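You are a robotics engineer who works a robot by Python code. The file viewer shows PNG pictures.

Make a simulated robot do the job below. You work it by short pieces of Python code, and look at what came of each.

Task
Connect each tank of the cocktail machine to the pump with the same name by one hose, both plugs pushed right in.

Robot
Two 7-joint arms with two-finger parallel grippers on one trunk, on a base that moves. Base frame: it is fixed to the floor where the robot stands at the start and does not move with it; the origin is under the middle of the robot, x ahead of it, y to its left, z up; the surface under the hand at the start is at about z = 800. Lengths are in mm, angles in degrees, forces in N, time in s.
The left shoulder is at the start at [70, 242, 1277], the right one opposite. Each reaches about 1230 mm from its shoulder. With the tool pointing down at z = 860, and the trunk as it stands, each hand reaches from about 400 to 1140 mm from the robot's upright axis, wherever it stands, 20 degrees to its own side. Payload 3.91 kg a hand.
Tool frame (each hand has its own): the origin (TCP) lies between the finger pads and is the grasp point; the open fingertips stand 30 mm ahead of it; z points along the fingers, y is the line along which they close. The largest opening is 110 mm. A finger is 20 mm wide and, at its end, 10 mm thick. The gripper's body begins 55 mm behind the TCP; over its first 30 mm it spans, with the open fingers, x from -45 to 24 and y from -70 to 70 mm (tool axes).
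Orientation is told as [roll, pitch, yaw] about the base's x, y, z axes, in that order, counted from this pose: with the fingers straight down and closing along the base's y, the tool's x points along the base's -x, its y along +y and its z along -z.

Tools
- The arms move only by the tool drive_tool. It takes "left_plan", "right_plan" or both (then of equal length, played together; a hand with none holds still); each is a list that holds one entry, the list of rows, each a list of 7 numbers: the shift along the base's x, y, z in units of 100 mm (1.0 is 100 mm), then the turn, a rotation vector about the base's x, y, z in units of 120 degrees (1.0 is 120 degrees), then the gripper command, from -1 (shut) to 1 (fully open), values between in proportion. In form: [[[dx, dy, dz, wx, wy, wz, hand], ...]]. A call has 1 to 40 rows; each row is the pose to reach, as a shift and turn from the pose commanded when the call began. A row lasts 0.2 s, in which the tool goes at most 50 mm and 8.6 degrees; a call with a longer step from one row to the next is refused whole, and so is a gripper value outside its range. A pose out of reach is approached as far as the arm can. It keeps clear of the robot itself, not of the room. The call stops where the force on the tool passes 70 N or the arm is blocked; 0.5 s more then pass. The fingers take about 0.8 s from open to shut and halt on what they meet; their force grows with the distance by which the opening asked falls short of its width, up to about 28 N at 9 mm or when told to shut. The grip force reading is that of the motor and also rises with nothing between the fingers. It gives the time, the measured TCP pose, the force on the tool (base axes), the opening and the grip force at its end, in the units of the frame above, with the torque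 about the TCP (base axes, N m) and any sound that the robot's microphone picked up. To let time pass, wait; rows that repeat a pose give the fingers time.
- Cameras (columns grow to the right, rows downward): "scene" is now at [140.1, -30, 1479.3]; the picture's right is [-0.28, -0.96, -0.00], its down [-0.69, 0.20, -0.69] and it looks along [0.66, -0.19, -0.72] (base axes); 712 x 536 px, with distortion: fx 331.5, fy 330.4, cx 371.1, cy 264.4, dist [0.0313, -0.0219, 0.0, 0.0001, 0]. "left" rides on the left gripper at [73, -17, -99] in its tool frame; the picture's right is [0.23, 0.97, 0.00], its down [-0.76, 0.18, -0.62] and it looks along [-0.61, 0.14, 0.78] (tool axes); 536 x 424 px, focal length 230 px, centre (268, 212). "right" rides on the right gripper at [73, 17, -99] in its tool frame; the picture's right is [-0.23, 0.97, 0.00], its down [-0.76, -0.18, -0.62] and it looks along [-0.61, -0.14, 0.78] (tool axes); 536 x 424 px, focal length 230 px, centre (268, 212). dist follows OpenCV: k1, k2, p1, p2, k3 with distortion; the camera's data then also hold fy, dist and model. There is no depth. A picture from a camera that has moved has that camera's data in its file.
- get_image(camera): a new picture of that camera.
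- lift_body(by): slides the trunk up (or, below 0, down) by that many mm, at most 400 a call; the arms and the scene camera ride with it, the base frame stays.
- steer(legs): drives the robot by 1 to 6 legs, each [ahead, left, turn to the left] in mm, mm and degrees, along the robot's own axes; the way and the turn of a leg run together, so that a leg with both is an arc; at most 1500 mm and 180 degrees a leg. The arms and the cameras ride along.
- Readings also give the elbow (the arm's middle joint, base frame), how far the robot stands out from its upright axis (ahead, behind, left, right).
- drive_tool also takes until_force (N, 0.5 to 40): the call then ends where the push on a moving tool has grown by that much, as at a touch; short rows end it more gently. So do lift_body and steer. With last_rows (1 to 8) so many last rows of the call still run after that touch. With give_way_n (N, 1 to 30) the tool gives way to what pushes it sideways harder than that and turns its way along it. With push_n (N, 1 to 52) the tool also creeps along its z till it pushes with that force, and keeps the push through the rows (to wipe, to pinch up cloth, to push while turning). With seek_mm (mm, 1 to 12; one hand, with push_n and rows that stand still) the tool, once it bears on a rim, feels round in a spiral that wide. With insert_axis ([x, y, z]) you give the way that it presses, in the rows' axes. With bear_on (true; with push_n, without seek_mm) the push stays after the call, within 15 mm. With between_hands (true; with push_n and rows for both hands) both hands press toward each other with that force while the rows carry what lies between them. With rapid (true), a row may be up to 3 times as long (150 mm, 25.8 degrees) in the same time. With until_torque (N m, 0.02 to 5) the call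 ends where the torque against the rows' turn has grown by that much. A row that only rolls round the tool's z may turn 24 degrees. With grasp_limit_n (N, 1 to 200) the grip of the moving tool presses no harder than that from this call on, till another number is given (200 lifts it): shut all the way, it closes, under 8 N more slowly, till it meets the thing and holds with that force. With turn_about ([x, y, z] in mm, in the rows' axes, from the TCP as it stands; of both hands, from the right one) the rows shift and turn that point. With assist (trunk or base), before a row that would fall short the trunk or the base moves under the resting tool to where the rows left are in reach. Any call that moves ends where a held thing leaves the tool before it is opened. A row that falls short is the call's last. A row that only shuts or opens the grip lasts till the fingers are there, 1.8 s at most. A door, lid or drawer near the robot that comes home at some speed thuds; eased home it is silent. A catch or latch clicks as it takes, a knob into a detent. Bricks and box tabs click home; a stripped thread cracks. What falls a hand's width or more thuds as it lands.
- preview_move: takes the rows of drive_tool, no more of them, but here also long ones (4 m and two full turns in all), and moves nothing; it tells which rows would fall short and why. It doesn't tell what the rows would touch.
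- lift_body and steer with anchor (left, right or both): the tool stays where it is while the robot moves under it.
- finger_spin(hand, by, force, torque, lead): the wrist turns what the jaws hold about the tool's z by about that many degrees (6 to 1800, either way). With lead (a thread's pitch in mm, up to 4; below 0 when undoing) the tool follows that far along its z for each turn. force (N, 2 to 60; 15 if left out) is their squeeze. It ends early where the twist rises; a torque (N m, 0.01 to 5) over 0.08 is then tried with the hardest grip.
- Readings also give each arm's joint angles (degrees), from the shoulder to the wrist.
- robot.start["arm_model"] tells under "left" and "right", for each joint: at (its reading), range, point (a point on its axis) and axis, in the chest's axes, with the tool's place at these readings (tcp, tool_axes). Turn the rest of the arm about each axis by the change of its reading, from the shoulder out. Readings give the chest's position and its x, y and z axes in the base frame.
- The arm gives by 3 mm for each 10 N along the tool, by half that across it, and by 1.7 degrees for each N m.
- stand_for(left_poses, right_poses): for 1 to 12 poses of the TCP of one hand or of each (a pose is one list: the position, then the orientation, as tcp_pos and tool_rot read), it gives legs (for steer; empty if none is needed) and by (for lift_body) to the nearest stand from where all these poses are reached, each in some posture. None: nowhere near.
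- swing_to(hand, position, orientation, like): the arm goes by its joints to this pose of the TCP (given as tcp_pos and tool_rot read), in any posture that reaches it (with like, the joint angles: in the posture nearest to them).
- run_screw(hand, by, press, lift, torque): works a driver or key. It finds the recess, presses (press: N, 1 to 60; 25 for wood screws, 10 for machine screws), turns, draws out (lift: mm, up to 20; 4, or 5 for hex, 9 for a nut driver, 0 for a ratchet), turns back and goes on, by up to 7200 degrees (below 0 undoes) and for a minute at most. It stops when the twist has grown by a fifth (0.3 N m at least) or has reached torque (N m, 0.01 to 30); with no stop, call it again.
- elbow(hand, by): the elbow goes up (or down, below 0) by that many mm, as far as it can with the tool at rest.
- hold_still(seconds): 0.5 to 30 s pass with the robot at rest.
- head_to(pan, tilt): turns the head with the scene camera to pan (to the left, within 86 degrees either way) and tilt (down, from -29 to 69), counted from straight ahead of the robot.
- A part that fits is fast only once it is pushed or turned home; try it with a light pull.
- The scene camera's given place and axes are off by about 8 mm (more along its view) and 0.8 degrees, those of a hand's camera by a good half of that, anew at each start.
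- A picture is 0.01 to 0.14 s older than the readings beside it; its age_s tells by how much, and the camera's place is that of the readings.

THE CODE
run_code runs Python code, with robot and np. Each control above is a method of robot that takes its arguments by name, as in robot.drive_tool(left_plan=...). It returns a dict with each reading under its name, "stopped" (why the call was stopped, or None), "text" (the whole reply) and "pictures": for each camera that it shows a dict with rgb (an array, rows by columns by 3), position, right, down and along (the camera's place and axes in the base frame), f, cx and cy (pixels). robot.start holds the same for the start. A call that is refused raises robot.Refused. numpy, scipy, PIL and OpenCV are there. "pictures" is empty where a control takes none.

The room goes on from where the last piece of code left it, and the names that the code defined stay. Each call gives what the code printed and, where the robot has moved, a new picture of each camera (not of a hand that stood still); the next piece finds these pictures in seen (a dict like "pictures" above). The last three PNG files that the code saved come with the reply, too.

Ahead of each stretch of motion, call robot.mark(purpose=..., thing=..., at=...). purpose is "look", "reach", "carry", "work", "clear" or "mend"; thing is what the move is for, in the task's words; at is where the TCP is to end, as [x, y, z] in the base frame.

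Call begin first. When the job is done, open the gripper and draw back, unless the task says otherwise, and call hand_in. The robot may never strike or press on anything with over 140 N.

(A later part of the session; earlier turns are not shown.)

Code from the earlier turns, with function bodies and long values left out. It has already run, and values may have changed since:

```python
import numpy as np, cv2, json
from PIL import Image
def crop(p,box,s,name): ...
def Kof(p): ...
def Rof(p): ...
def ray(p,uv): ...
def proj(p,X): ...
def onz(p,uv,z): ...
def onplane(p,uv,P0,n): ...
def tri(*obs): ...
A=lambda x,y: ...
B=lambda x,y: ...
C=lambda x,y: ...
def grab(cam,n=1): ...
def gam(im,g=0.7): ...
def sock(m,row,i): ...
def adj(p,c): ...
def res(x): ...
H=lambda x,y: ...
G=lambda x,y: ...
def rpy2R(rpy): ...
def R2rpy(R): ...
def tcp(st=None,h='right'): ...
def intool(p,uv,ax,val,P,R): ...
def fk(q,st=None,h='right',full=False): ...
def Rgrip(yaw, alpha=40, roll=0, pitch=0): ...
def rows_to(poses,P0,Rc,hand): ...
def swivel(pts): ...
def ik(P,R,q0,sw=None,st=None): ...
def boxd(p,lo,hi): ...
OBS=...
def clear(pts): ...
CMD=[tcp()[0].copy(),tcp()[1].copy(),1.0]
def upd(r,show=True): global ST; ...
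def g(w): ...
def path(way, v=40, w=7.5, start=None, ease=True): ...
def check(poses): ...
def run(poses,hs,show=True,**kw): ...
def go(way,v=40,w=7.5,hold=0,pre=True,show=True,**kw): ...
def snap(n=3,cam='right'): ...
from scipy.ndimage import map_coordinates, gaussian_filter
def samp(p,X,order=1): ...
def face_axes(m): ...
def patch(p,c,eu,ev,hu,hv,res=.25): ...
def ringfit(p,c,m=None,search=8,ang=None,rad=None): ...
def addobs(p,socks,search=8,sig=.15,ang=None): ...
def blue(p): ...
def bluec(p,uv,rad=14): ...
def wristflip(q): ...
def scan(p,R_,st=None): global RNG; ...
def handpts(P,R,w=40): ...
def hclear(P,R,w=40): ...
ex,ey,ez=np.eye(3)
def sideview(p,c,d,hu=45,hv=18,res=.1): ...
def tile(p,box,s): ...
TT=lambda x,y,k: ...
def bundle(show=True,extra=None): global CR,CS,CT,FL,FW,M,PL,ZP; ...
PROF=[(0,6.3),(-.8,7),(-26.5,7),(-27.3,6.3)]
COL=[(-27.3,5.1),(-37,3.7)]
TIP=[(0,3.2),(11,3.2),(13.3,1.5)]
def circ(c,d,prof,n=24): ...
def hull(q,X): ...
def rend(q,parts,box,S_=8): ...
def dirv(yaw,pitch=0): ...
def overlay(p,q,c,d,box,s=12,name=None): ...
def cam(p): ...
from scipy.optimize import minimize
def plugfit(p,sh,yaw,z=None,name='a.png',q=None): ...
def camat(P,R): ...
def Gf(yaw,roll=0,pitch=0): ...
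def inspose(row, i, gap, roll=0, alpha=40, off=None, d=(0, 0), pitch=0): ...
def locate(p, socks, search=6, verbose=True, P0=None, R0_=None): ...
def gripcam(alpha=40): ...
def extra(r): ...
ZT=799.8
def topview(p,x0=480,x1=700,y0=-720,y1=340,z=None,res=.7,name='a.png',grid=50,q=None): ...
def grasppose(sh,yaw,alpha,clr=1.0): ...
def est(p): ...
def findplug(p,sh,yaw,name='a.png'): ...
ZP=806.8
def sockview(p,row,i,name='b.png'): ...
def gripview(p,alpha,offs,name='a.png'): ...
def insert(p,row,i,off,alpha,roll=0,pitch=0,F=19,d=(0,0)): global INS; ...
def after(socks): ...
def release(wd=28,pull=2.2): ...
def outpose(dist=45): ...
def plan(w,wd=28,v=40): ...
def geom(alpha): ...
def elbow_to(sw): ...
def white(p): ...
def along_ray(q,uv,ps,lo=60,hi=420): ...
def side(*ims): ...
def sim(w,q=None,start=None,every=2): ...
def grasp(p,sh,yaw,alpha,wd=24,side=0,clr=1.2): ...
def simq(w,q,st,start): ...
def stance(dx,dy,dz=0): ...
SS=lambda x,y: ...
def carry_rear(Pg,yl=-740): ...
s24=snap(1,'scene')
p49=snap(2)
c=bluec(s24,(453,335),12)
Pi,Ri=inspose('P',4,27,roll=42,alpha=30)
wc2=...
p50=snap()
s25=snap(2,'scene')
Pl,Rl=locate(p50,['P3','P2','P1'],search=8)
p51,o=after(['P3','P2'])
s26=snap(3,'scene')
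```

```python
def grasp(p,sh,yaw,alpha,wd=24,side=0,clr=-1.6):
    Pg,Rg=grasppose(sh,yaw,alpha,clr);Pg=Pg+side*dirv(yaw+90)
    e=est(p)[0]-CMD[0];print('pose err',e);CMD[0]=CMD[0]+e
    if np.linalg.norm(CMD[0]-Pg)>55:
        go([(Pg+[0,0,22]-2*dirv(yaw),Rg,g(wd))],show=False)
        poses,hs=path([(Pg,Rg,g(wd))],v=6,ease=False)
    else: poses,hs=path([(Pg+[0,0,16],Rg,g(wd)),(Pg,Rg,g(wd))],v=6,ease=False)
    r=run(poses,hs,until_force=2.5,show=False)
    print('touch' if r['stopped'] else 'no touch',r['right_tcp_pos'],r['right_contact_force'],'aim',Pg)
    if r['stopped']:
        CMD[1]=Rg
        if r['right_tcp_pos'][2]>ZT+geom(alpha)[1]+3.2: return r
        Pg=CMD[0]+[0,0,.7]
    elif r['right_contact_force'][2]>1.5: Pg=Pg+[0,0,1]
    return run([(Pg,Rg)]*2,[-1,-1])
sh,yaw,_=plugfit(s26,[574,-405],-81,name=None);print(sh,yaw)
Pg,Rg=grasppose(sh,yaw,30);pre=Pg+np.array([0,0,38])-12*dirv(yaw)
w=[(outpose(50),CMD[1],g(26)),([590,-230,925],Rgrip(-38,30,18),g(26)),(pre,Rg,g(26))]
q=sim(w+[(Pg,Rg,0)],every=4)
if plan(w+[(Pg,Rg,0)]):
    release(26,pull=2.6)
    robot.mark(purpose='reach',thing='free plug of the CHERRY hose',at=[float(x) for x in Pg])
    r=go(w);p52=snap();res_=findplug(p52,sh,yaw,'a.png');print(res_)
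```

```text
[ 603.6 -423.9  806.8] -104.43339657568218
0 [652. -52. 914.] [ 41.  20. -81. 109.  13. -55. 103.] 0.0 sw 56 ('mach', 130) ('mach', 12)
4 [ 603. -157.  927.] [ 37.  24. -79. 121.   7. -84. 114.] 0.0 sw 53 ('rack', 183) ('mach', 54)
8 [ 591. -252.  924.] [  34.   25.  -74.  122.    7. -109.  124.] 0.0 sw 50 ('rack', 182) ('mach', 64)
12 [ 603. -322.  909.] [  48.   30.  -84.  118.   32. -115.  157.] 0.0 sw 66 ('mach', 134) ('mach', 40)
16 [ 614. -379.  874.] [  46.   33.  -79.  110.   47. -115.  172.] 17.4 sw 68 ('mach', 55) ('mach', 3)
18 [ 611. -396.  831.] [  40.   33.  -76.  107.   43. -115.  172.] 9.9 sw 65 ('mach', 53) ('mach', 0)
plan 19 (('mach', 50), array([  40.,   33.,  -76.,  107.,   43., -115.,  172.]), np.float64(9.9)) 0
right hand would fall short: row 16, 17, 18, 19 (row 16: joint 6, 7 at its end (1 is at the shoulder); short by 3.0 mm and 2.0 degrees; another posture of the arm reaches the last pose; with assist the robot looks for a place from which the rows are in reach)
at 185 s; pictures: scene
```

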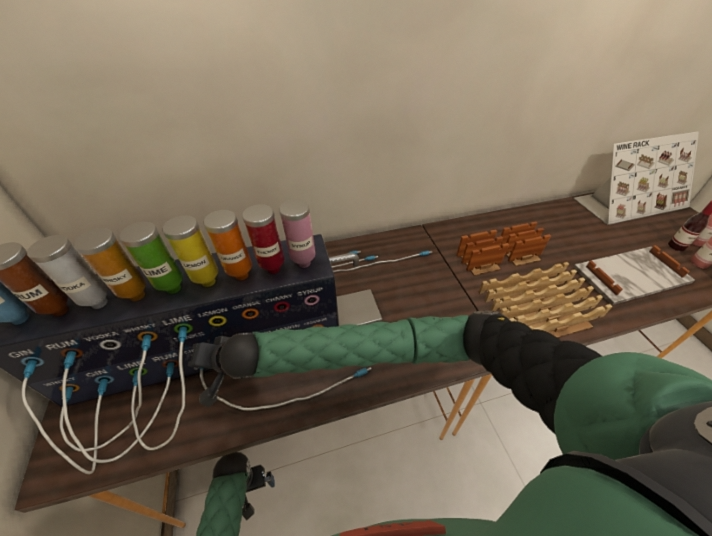

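```python
import inspect
def plugfit(p,sh,yaw,z=None,name='a.png',q=None):
    z=ZP if z is None else z;q=q or cam(p);c=np.array([sh[0],sh[1],z]);d=dirv(yaw)
    uv=proj(q,circ(c,d,PROF+COL+TIP));mg=14 if p['cam']=='right' else 6
    box=(max(int(uv[:,0].min())-mg,0),max(int(uv[:,1].min())-mg,0),min(int(uv[:,0].max())+mg,p['rgb'].shape[1]),min(int(uv[:,1].max())+mg,p['rgb'].shape[0]))
    x0,y0,x1,y1=box;im=p['rgb'][y0:y1,x0:x1].astype(float)
    b=im[...,2]-im[...,0];lo=np.median(b);hi=np.percentile(b[b>(lo+b.max())/2],40);obs=np.clip((b-lo)/(hi-lo),0,1);obs=np.clip((obs-.15)/.7,0,1)
    def model(x):
        c=np.array([x[0],x[1],z]);d=dirv(x[2]*2)
        parts=[(circ(c,d,PROF),255),(circ(c,d,COL),255)]
        if (q['position']-c+37*d)@d<0: parts.append((circ(c,d,[(-37,3),(-47,3)]),0))
        return rend(q,parts,box)
    x=np.array([sh[0],sh[1],yaw/2])
    for sg,st in((3 if p['cam']=='right' else 1.5,3),(1,.7)):
        o=gaussian_filter(obs,sg);r=minimize(lambda x:((gaussian_filter(model(x),np.hypot(sg,.5))-o)**2).sum(),x,method='Nelder-Mead',options=dict(initial_simplex=x+np.vstack([np.zeros(3),np.eye(3)*st]),xatol=.05,fatol=1e-3));x=r.x
    c=np.array([x[0],x[1],z]);overlay(p,q,c,dirv(x[2]*2),box,12,name)
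    if np.hypot(*(c[:2]-np.array(sh[:2])))>12 or abs(x[2]*2-yaw)>12: raise RuntimeError(f'fit far from guess {c} {x[2]*2}')
    return c,x[2]*2,round(r.fun,2)
def hclear2(P,R,w=28):
    X=handpts(P,R,w);d={k:boxd(X,*v).min() for k,v in OBS.items() if k!='table'};k=min(d,key=d.get);return int(d[k]),k
def plan(w,wd=28,v=40,hmin=18,amin=85):
    poses,hs=path(w,v);ck=check(poses);hc=min(hclear2(*x,wd) for x in poses[2:]);print('plan',len(poses),ck,hc)
    pv=robot.preview_move(right_plan=[rows_to(poses[:40],CMD[0],CMD[1],0)])['text'];print(pv)
    return 'every row is in reach' in pv and hc[0]>=hmin and ck[0][1]>=amin
sh,yaw=np.array([574,-405,ZP]),-81
Pg,Rg=grasppose(sh,yaw,30);pre=Pg+np.array([0,0,38])-12*dirv(yaw)
w=[(outpose(50),CMD[1],g(26)),([585,-230,925],Rgrip(-38,30,18),g(26)),(pre,Rg,g(26))]
q=sim(w+[(Pg,Rg,0)],every=4)
if plan(w+[(Pg,Rg,0)]):
    release(26,pull=2.6)
    robot.mark(purpose='reach',thing='free plug of the CHERRY hose',at=[float(x) for x in Pg])
    r=go(w);p52=snap();res_=findplug(p52,sh,yaw,'a.png');print(res_)
```

```text
0 [652. -52. 914.] [ 41.  20. -81. 109.  13. -55. 103.] 0.0 sw 56 ('mach', 130) ('mach', 12)
4 [ 604. -154.  927.] [ 37.  24. -79. 121.   7. -83. 113.] 0.0 sw 53 ('rack', 184) ('mach', 53)
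8 [ 581. -255.  923.] [  34.   25.  -75.  123.    7. -109.  123.] 0.0 sw 50 ('rack', 182) ('mach', 75)
12 [ 569. -342.  890.] [  48.   31.  -89.  120.   35. -115.  158.] 0.0 sw 69 ('mach', 158) ('table', 59)
15 [ 569. -376.  831.] [  47.   33.  -91.  113.   39. -112.  163.] 0.0 sw 72 ('mach', 133) ('table', 2)
plan 16 (('mach', 130), array([  47.,   33.,  -91.,  113.,   39., -112.,  163.]), np.float64(0.0)) (36, 'mach')
every row is in reach
pull [1.39, 1.93, -0.65] []
open 26.2 [0.3, -0.6, -0.6] []
t 190.1 stop None | P [568.4, -363.8, 866.7] [0.2, -30.0, -80.6] F [-1.4, -0.4, -0.4] w 26.2 0.0
   q [49.6, 31.8, -90.3, 116.5, 41.8, -115.5, 165.3] sw 72 ('mach', 138) chest [59.0, -269.1, 1401.0]
   + right joints allow a turn about the tool's z of [0.0, -360.0]
(array([ 574.6, -404.1,  806.8]), np.float64(-81.50380570421433), np.float64(35.04))
at 190 s; pictures: scene, right, a.png
```

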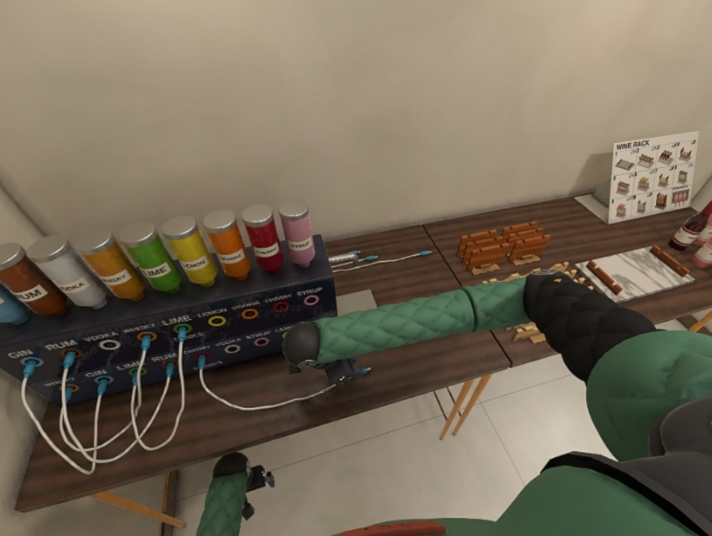

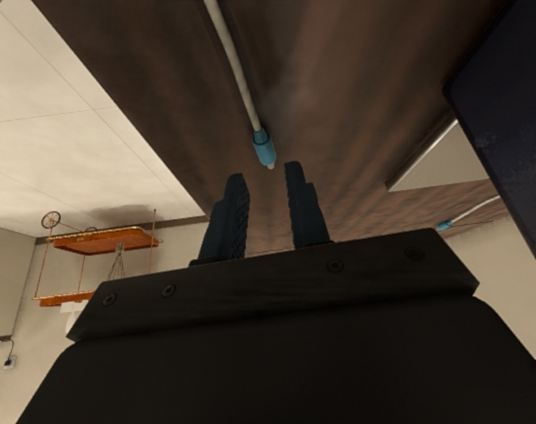

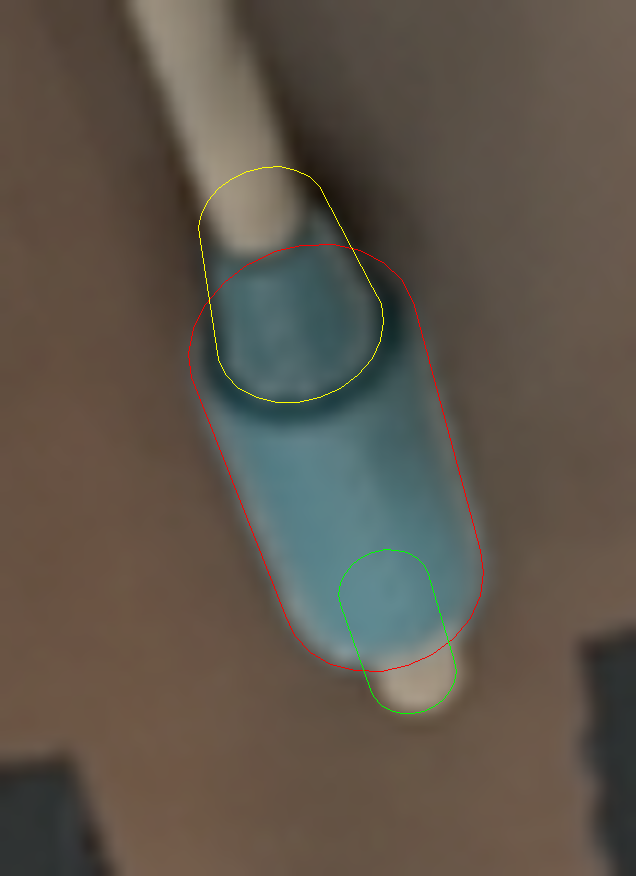

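```python
r=grasp(p52,res_[0],res_[1],30,26)
p53=snap(2)
assert 11<r['right_grip_width']<14
OFF=np.array([29.5,-.4,-24.9])
Pi,Ri=inspose('T',7,26,alpha=30)
wc=[(CMD[0]+[4,12,50],Rgrip(-68,30),-1),([600,-275,980],Rgrip(-18,30),-1),(Pi,Ri,-1)]
assert plan(wc)
robot.mark(purpose='carry',thing='CHERRY hose to the CHERRY tank',at=[float(x) for x in inspose('T',7,0,alpha=30)[0]])
r=go(wc,v=38);p54=snap();s27=snap(2,'scene')
Pl,Rl=locate(p54,['T5','T6','T8','P5','P6','P8']);print(Pl,R2rpy(Rl))
Image.fromarray(side(sockview(p54,'T',7,None),gripview(p53,30,[[29.5,-.4,-24.9,0]],None),gripview(p54,30,[[29.5,-.4,-24.9,0]],None))).save('a.png')
```

```text
pose err [-0.1  1.5 -2. ]
touch [570.3, -376.6, 831.6] [-0.1, 0.5, 1.9] aim [ 570.3 -375.5  828.5]
t 193.6 stop None | P [570.3, -376.7, 831.5] [0.0, -29.9, -81.1] F [-0.2, -1.2, -0.1] w 12.6 28.3
   q [48.4, 32.6, -91.6, 113.8, 39.9, -112.1, 164.5] sw 73 ('mach', 133) chest [58.9, -268.6, 1401.3]
   + right joints allow a turn about the tool's z of [10.0, -360.0]
plan 12 (('mach', 137), array([  74.,   27., -102.,  125.,   38.,  -89.,  103.]), np.float64(0.0)) (29, 'mach')
every row is in reach
t 197.0 stop None | P [634.0, -234.3, 1020.1] [0.2, -30.2, 0.1] F [0.0, 0.6, 0.0] w 12.7 28.2
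   q [74.1, 27.3, -101.6, 126.1, 37.5, -89.9, 103.1] sw 87 ('tanks', 157) chest [59.8, -266.6, 1400.0]
   + right joints allow a turn about the tool's z of [150.0, -320.0]
   T5 [462.  168.6] [-1.5  1.3] 180
   T6 [365.9 187.7] [-0.7  1.3] 181
   T8 [201.6 220.4] [0.5 1.4] 127
   P5 [405.9  60.6] [-1.8  2.5] 195
   P6 [331.1  80.7] [-1.   2.6] 214
   P8 [199.6 115.9] [0.5 2.5] 184
  corr [-1.63  0.17 -0.63  0.07  0.03  0.06] res [-0.02 -0.07 -0.12  0.03  0.01 -0.    0.1   0.02  0.1  -0.04 -0.04  0.07] Pc-Pp [-3.84 -0.66 -1.49]
[ 630.5 -234.5 1018.7] [  0.2 -30.1   0.1]
at 197 s; pictures: scene, right, a.png
```

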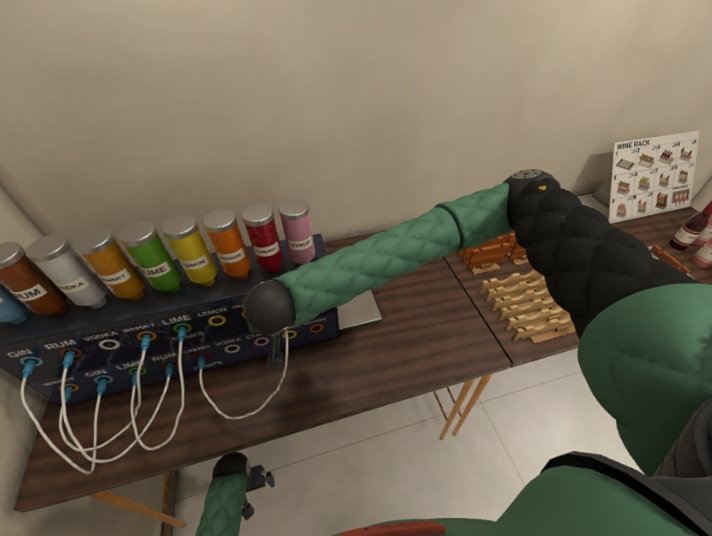

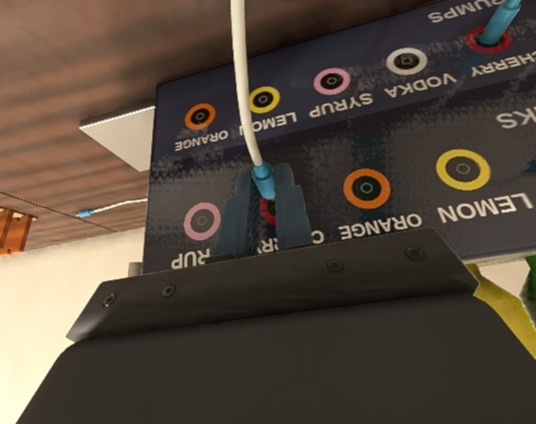

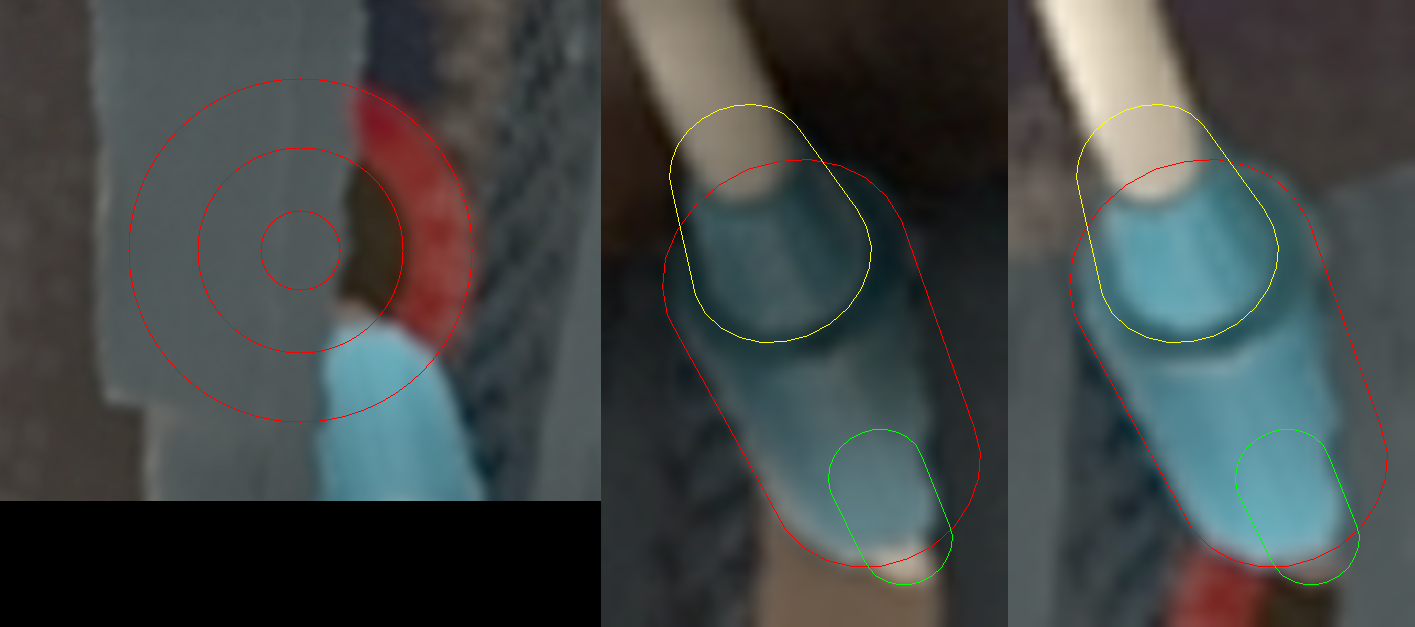

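```python
r=insert(p54,'T',7,[29.7,-.4,-25.2],30)
p55,o=after(['T5','T6','T8','P5','P6','P8']);v=gripview(p55,30,[[*o,0]],'a.png')
assert INS['heard']=='snap' and abs(o[0]-29.7)<2.5
sh,yaw=np.array([943.5,-739.5,ZP]),-90
Pg,Rg=grasppose(sh,yaw,30);pre=Pg+np.array([0,0,38])-12*dirv(yaw)
w=[(outpose(52),CMD[1],g(26)),([625,-420,1075],Rgrip(-8,30),g(26)),([760,-620,1030],Rgrip(-35,30),g(26)),([915,-700,930],Rgrip(-78,30),g(26)),(pre,Rg,g(26))]
if plan(w+[(Pg,Rg,0)]):
    release(26,pull=2.8)
    robot.mark(purpose='reach',thing='plug of the VODKA hose',at=[float(x) for x in Pg])
    r=go(w,v=45);p56=snap();res_=findplug(p56,sh,yaw,'c.png');print(res_)
    s28=snap(3,'scene');crop(gam(s28['rgb']),(0,280,360,490),4,'b.png')
```

```text
gap 29.6 lateral [-0.   2.7 -0. ] turn [-0.2  0.1  0.1]
t 200.0 stop stopped in row 12 (right hand): the force on the tool changed by as much as was asked; the commanded pose now lies on the row's line, as far along as the tool got | P [663.9, -229.6, 1018.6] [-0.3, -29.6, 0.5] F [-1.6, -3.5, 3.4] w 12.7 27.8
   q [74.8, 27.0, -100.7, 122.6, 39.3, -88.1, 100.3] sw 88 ('tanks', 135) chest [57.6, -268.9, 1399.7]
   + right joints allow a turn about the tool's z of [150.0, -310.0]
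   + heard snap
   + stopped in row 12 (right hand) the force on the tool changed by as much as was asked; the commanded pose now lies on the row's line, as far along as the tool got
socket in grip frame [ 29.3  -0.8 -25.6] planned [ 29.7  -0.4 -25.2] heard snap fingers front 24.9
plan 23 (('tanks', 143), array([ 66.,  37., -93.,  64.,  54., -82., 127.]), np.float64(0.0)) (31, 'mach')
every row is in reach
pull [2.36, -4.42, 6.5] []
open 25.6 [0.4, 0.3, -1.2] []
t 207.5 stop None | P [944.0, -699.1, 868.6] [0.1, -30.0, -90.1] F [-0.1, -0.5, -0.1] w 25.6 0.2
   q [68.1, 39.1, -93.2, 69.6, 54.2, -85.9, 129.0] sw 95 ('back', 169) chest [61.4, -270.8, 1398.1]
   + right joints allow a turn about the tool's z of [50.0, -300.0]
(array([ 943.2, -740.5,  806.8]), np.float64(-91.71424640073803), np.float64(27.11))
at 208 s; pictures: scene, right, a.png, c.png, b.png
```

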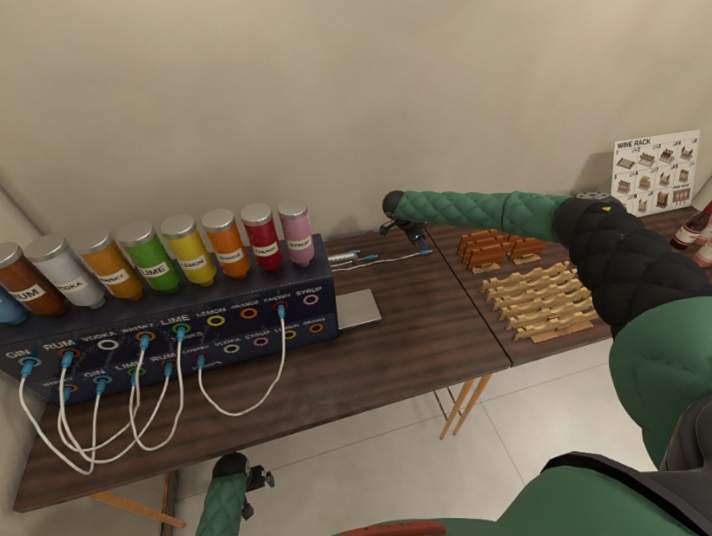

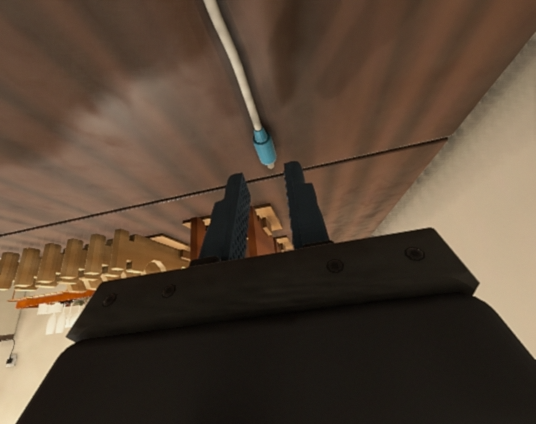

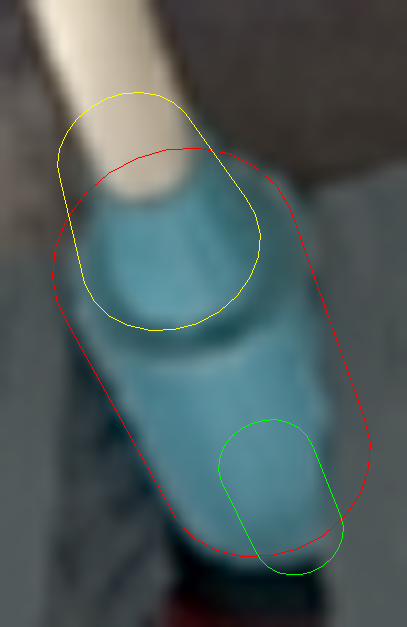

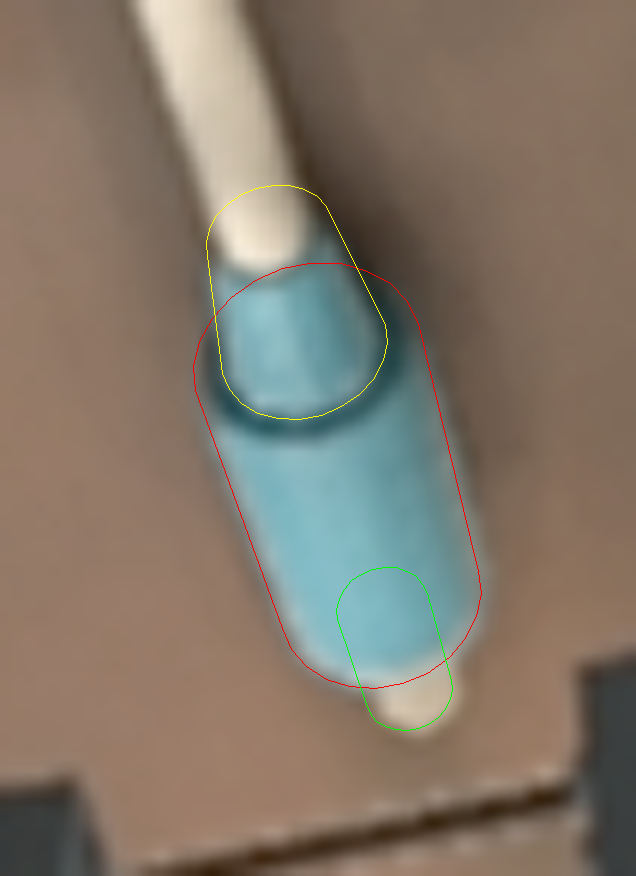

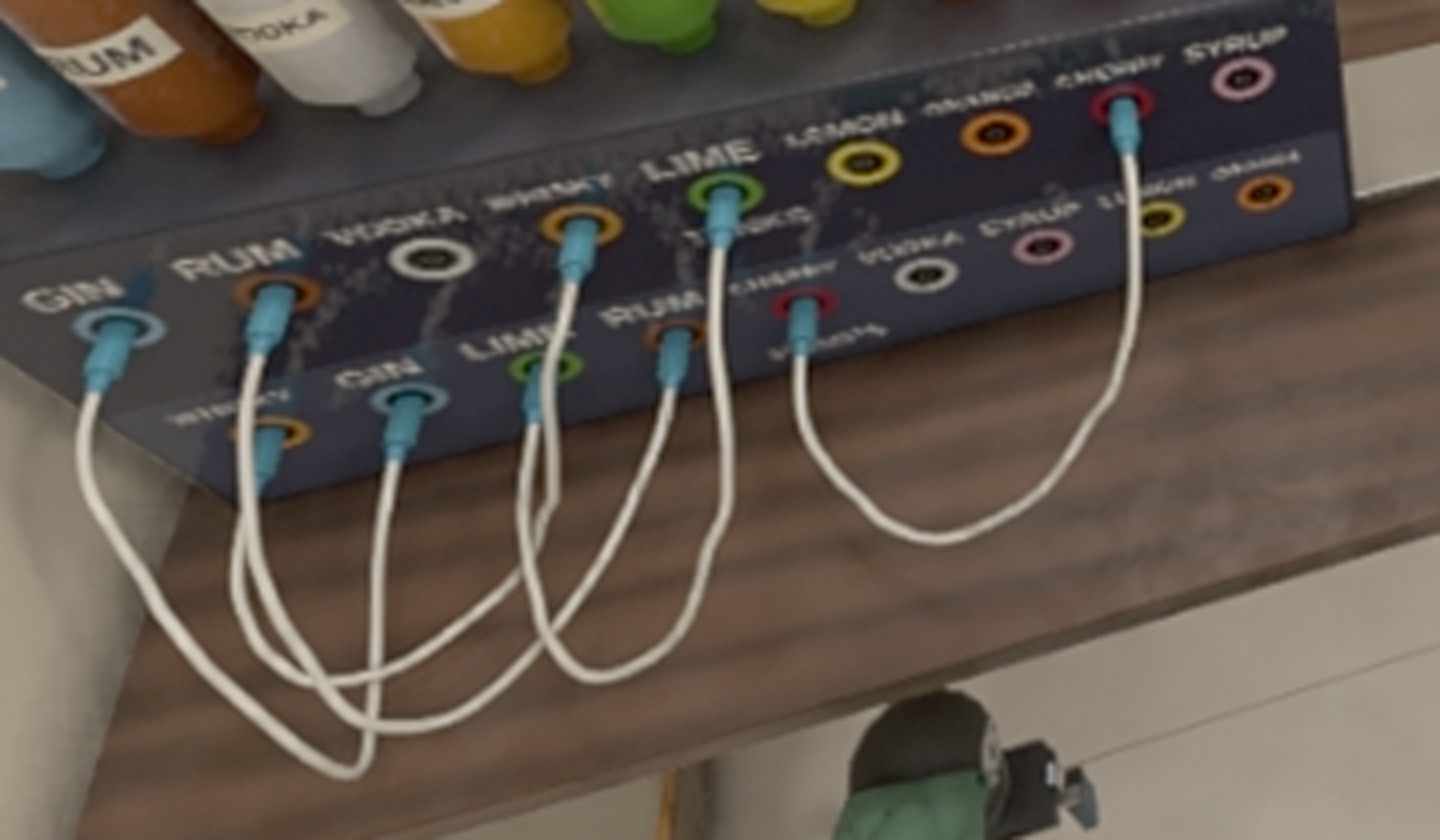

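```python
r=grasp(p56,res_[0],-91,30,26)
p57=snap(2)
assert 11<r['right_grip_width']<14
OFF=np.array([29.5,-.4,-25.]);Pi,Ri=inspose('P',5,27,alpha=30)
wc=[(CMD[0]+[-3,-8,70],Rgrip(-88,30),-1),([925,-750,1178],Rgrip(-62,30),-1),([765,-675,1182],Rgrip(-10,30),-1),([718,-560,1130],Rgrip(12,30),-1),([636,-400,1085],Rgrip(27,30),-1),([616,-240,1062],Rgrip(23,30),-1),([624,-112,1020],Rgrip(5,30),-1),([628,-97,940],Rgrip(.4,30),-1),(Pi,Ri,-1)]
q=sim(wc,every=6)
assert plan(wc,14,v=42)
robot.mark(purpose='carry',thing='VODKA hose to the VODKA pump',at=[float(x) for x in inspose('P',5,0,alpha=30)[0]])
r=go(wc[:7],v=42);s29=snap(1,'scene');p58=snap(1)
gripview(p57,30,[[29.5,-.4,-25,0]]);crop(gam(s29['rgb']),(100,280,460,480),4,'b.png')
```

```text
pose err [-0.2  0.7 -0.7]
touch [947.3, -711.9, 830.8] [-0.3, 1.0, 1.2] aim [ 943.7 -711.6  828.5]
t 210.8 stop None | P [946.2, -711.2, 832.6] [-0.1, -29.9, -90.5] F [0.0, 0.3, -0.8] w 12.5 27.4
   q [65.7, 37.7, -92.6, 65.2, 53.3, -83.2, 127.9] sw 95 ('back', 165) chest [61.5, -270.9, 1398.1]
   + right joints allow a turn about the tool's z of [50.0, -300.0]
0 [ 946. -714.  853.] [ 67.  39. -92.  66.  54. -84. 127.] 0.0 sw 95 ('back', 165) ('table', 24)
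6 [ 935. -743. 1113.] [ 81.  52. -90.  88.  56. -92. 109.] 0.0 sw 92 ('back', 206) ('back', 124)
12 [ 872. -734. 1181.] [ 85.  63. -89. 105.  57. -83.  84.] 0.0 sw 91 ('back', 312) ('back', 198)
18 [ 743. -631. 1165.] [ 83.  72. -91. 126.  58. -69.  60.] 0.0 sw 92 ('tanks', 323) ('spout', 199)
24 [ 647. -434. 1092.] [ 77.  59. -95. 136.  47. -67.  62.] 0.0 sw 92 ('tanks', 212) ('mach', 61)
30 [ 616. -219. 1058.] [ 72.  30. -95. 130.  39. -85.  82.] 0.0 sw 83 ('tanks', 171) ('mach', 43)
36 [630. -94. 915.] [ 62.  12. -99. 109.  29. -91. 101.] 0.0 sw 76 ('mach', 113) ('mach', 33)
37 [632. -92. 898.] [  61.   12. -100.  108.   28.  -90.  101.] 0.0 sw 76 ('mach', 109) ('mach', 31)
plan 38 (('mach', 109), array([  61.,   12., -100.,  108.,   28.,  -90.,  101.]), np.float64(0.0)) (31, 'mach')
every row is in reach
t 219.0 stop None | P [621.9, -110.9, 1020.2] [0.1, -29.8, 5.4] F [-0.1, 0.4, -1.3] w 12.5 28.0
   q [67.5, 14.9, -94.7, 118.6, 36.0, -95.6, 97.1] sw 77 ('tanks', 133) chest [59.6, -266.6, 1397.8]
   + right joints allow a turn about the tool's z of [130.0, -260.0]
at 220 s; pictures: scene, right, a.png, b.png
```

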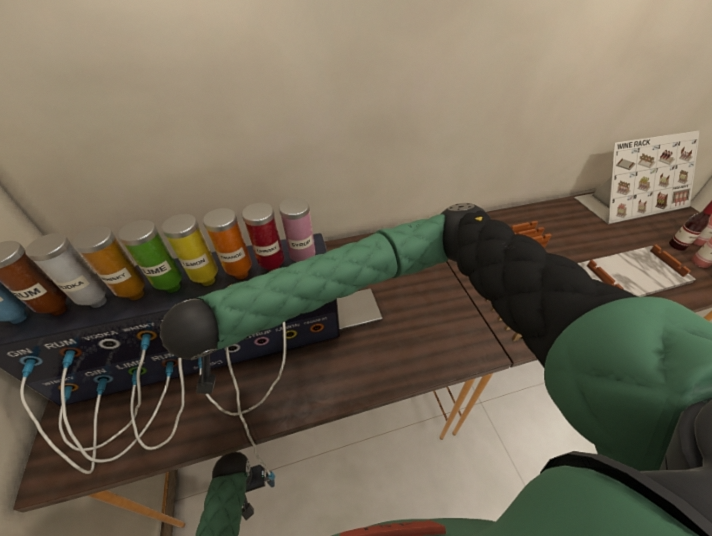

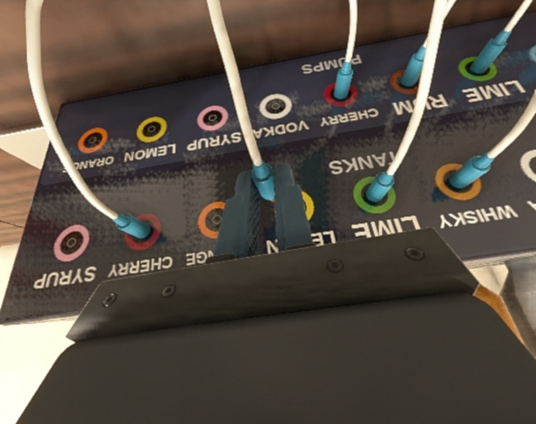

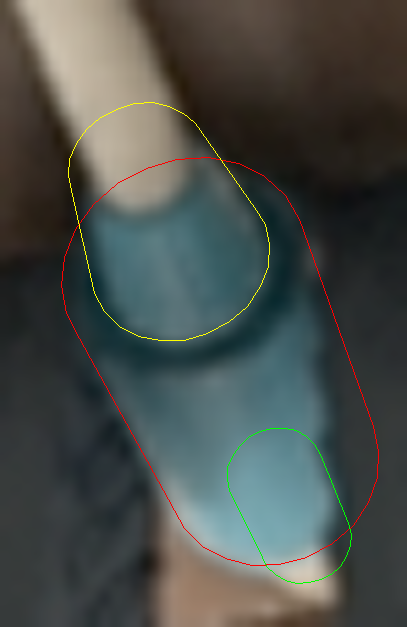

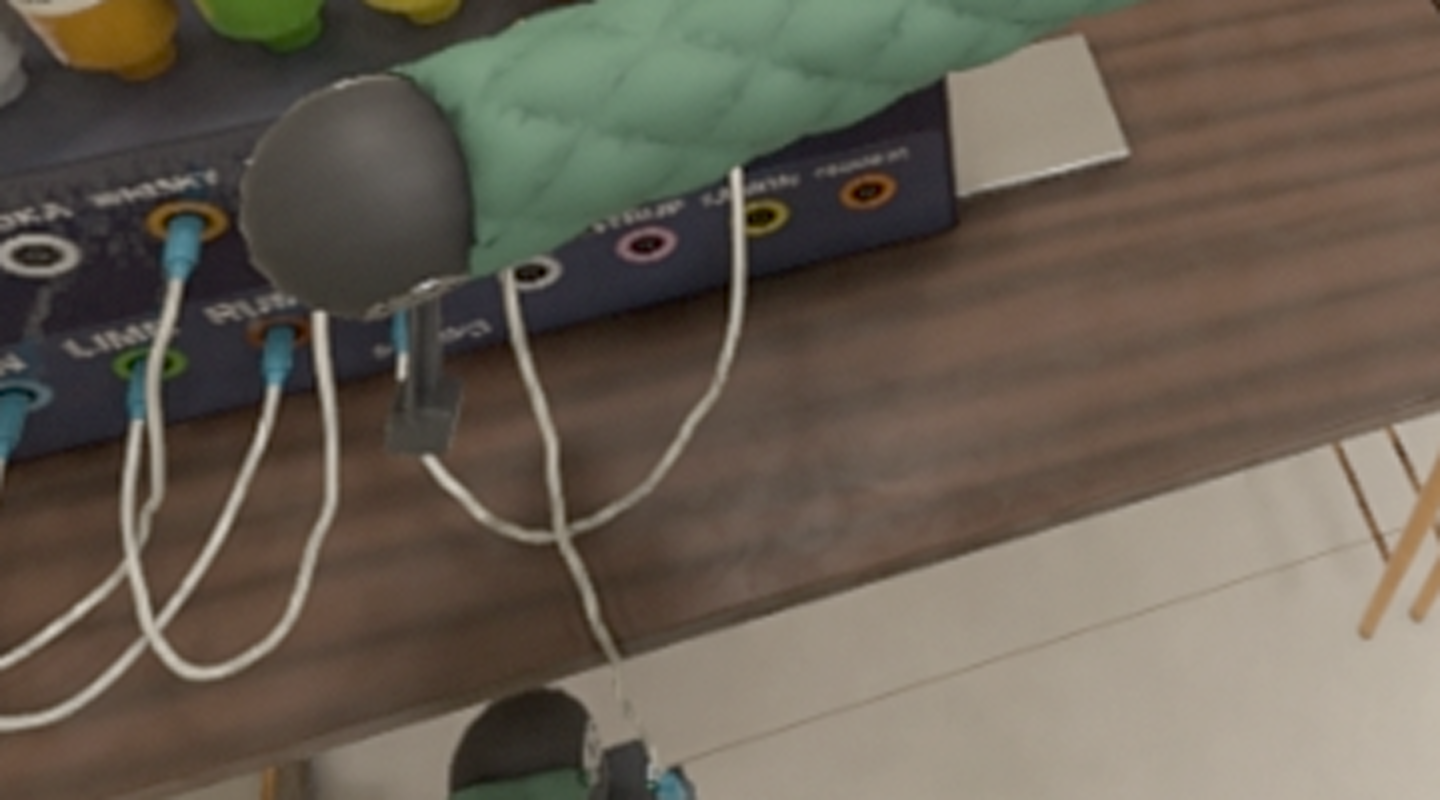

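```python
s30=snap(1,'scene');c=bluec(s30,(268,478),12);print([onplane(cam(s30),c,[x,0,0],ex) for x in (440,470,500)])
w=[([618,-170,1130],Rgrip(5,30),-1),([618,-260,1245],Rgrip(15,30),-1),([650,-440,1250],Rgrip(68,30),-1)]
q=sim(w,every=3)
assert plan(w,14,v=30)
robot.mark(purpose='mend',thing='free end of the VODKA hose, back onto the table',at=[650,-440,1250])
r=go(w,v=26,w=5.5);s31=snap(1,'scene')
crop(gam(s31['rgb']),(200,150,560,480),3,'b.png')
```

```text
[array([ 440. , -126.9,  689.3]), array([ 470. , -107.9,  580.5]), array([500. , -89. , 471.8])]
0 [ 622. -122. 1042.] [ 69.  16. -93. 120.  37. -96.  97.] 0.0 sw 78 ('tanks', 134) ('mach', 40)
3 [ 618. -179. 1146.] [  74.   23.  -87.  129.   46. -100.   94.] 0.0 sw 79 ('tanks', 164) ('tanks', 74)
6 [ 618. -253. 1243.] [ 80.  33. -79. 136.  58. -98.  83.] 0.0 sw 80 ('tanks', 244) ('tanks', 73)
9 [ 624. -328. 1248.] [ 79.  47. -76. 139.  65. -82.  55.] 0.0 sw 81 ('tanks', 263) ('tanks', 65)
12 [ 640. -403. 1250.] [ 77.  59. -73. 135.  80. -70.  19.] 0.0 sw 82 ('tanks', 277) ('tanks', 76)
14 [ 650. -440. 1250.] [ 76.  63. -72. 132.  89. -68.  -0.] 0.0 sw 82 ('tanks', 293) ('tanks', 99)
plan 18 (('tanks', 134), array([ 76.,  63., -72., 132.,  89., -68.,  -0.]), np.float64(0.0)) (45, 'mach')
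every row is in reach
t 231.5 stop None | P [648.7, -440.2, 1248.6] [0.4, -29.9, 67.9] F [0.8, -0.2, 0.3] w 12.5 28.4
   q [76.9, 62.5, -72.6, 132.7, 88.9, -68.4, 1.2] sw 82 ('tanks', 294) chest [58.2, -271.1, 1398.8]
   + right joints allow a turn about the tool's z of [170.0, -170.0]
at 232 s; pictures: scene, right, b.png
```

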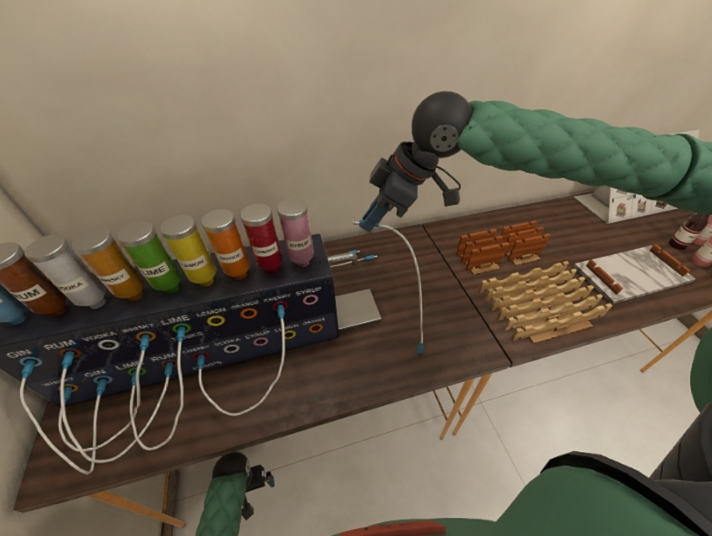

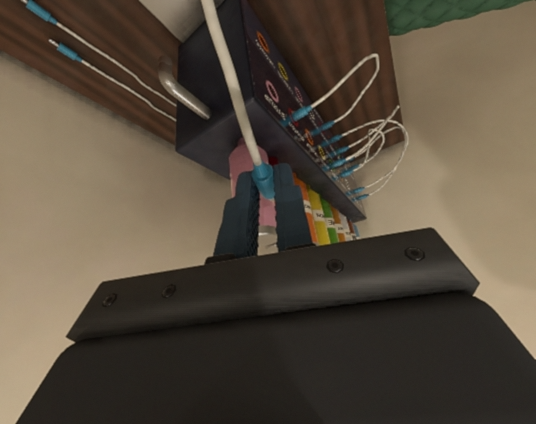

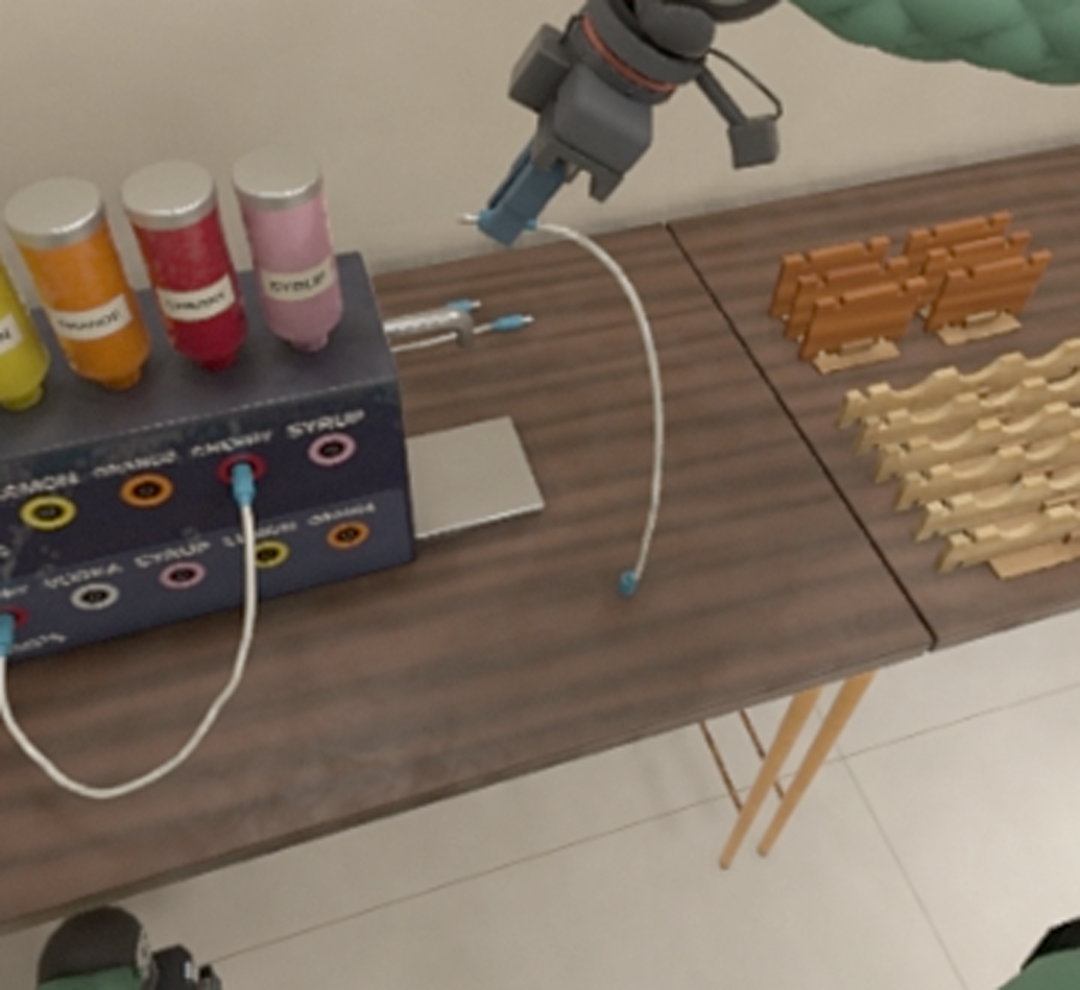

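```python
w=[([650,-425,1190],Rgrip(76,30),-1),([630,-345,1120],Rgrip(80,30),-1),([606,-230,1065],Rgrip(80,30),-1),([608,-140,1040],Rgrip(62,30),-1),([620,-110,1010],Rgrip(20,30),-1),([628,-97,940],Rgrip(.4,30),-1),(Pi,Ri,-1)]
q=sim(w,every=4)
assert plan(w,14,v=30)
robot.mark(purpose='carry',thing='VODKA hose to the VODKA pump',at=[float(x) for x in inspose('P',5,0,alpha=30)[0]])
r=go(w[:4],v=26,w=6);s32=snap(1,'scene')
crop(gam(s32['rgb']),(100,280,460,480),4,'b.png')
```

```text
0 [ 650. -437. 1226.] [ 75.  63. -74. 132.  88. -67.  -3.] 0.0 sw 83 ('tanks', 275) ('tanks', 94)
4 [ 629. -340. 1117.] [ 68.  52. -80. 130.  76. -63.  -4.] 0.0 sw 82 ('tanks', 157) ('tanks', 35)
8 [ 606. -199. 1056.] [ 63.  35. -84. 126.  59. -66.  16.] 0.0 sw 76 ('tanks', 136) ('mach', 58)
12 [ 612. -124. 1029.] [ 57.  23. -83. 123.  38. -80.  49.] 0.0 sw 67 ('tanks', 160) ('mach', 47)
16 [ 621. -108. 1005.] [ 52.  17. -81. 118.  26. -95.  73.] 0.0 sw 60 ('mach', 151) ('mach', 39)
20 [632. -92. 898.] [ 45.  13. -84. 107.  16. -96.  85.] 0.0 sw 56 ('mach', 150) ('mach', 31)
plan 24 (('tanks', 128), array([ 45.,  13., -84., 107.,  16., -96.,  85.]), np.float64(0.0)) (31, 'mach')
every row is in reach
t 239.4 stop None | P [606.3, -139.8, 1039.6] [0.4, -30.0, 62.1] F [-0.3, -0.7, 0.5] w 12.5 28.2
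   q [61.3, 26.9, -84.8, 124.0, 47.9, -71.9, 33.7] sw 72 ('tanks', 149) chest [59.1, -268.1, 1397.3]
   + right joints allow a turn about the tool's z of [190.0, -290.0]
at 240 s; pictures: scene, right, b.png
```

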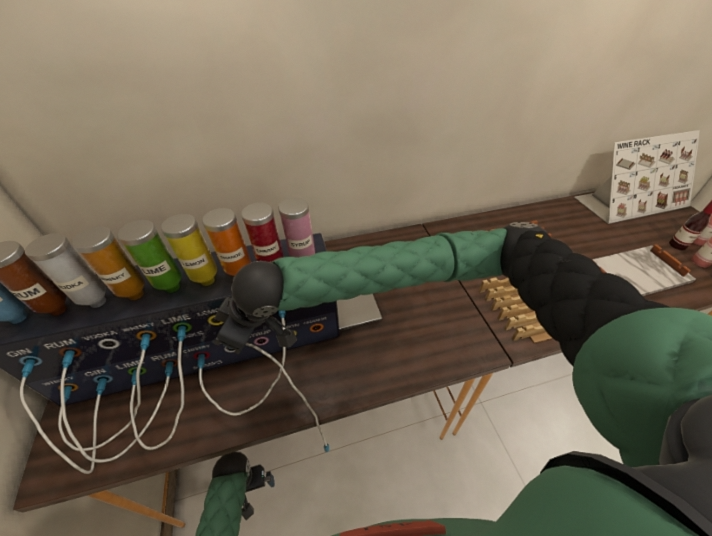

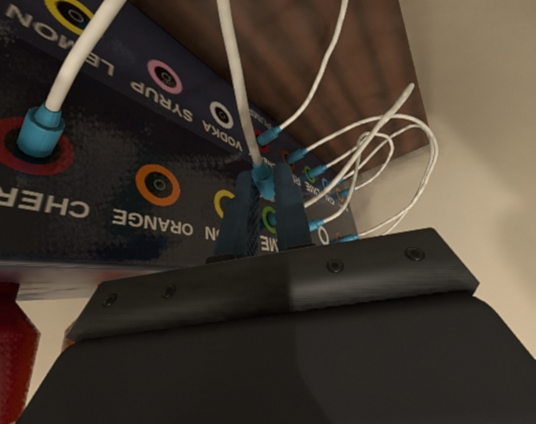

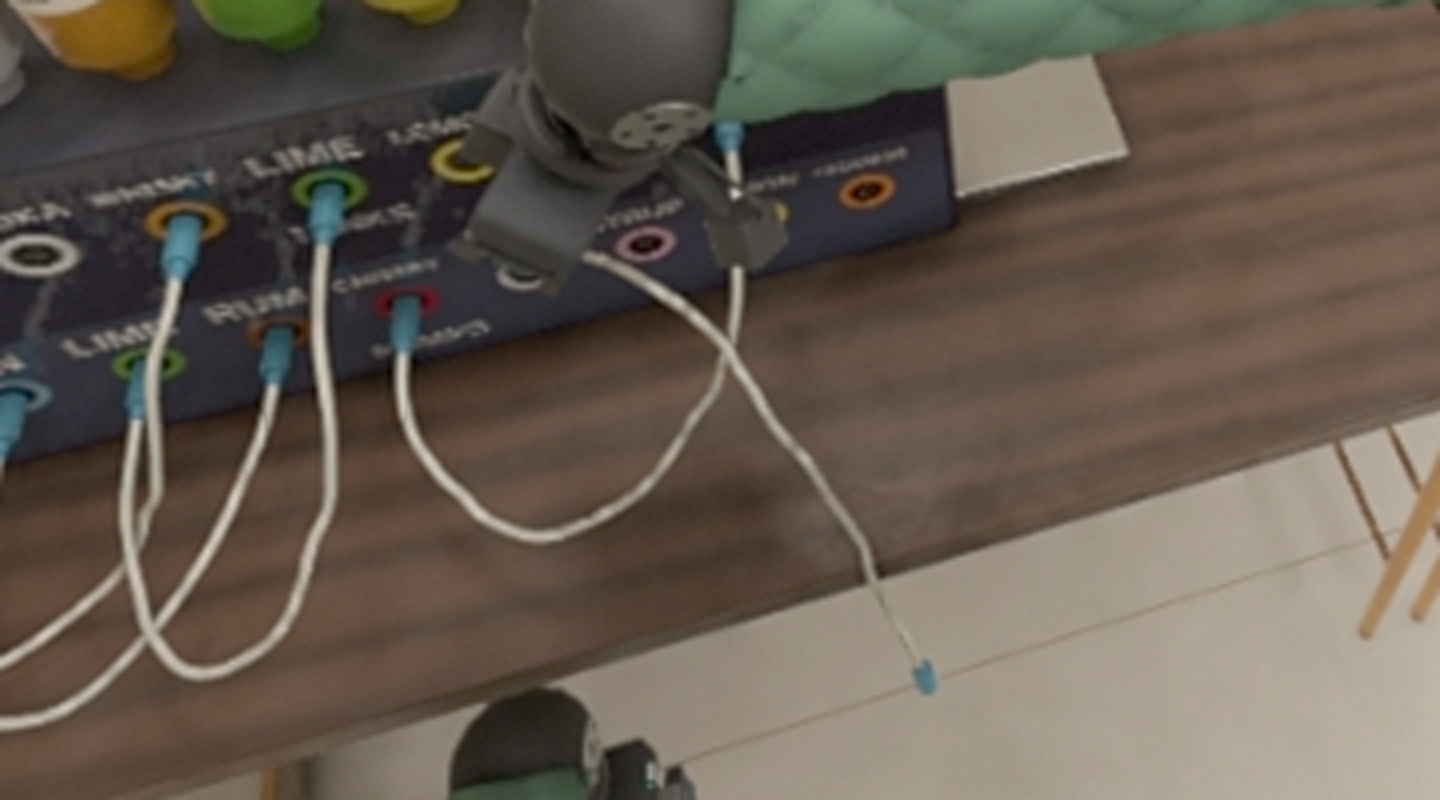

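```python
w=[([612,-200,1150],Rgrip(62,30),-1),([628,-340,1245],Rgrip(64,30),-1),([775,-590,1240],Rgrip(70,30),-1)]
assert plan(w,14,v=30)
robot.mark(purpose='mend',thing='free end of the VODKA hose, back onto the table',at=[775,-590,1240])
r=go(w,v=30,w=6);s33=snap(1,'scene')
crop(gam(s33['rgb']),(280,100,600,420),3,'b.png')
```

```text
plan 21 (('tanks', 146), array([ 69.,  67., -64., 112.,  99., -72., -28.]), np.float64(0.0)) (54, 'tanks')
every row is in reach
t 246.3 stop None | P [772.2, -593.5, 1238.5] [0.0, -30.1, 69.9] F [-0.4, 0.8, -0.5] w 12.5 28.4
   q [69.0, 66.9, -63.5, 113.4, 98.2, -72.5, -26.7] sw 79 ('back', 376) chest [58.8, -272.2, 1398.6]
   + right joints allow a turn about the tool's z of [200.0, -140.0]
at 247 s; pictures: scene, right, b.png
```

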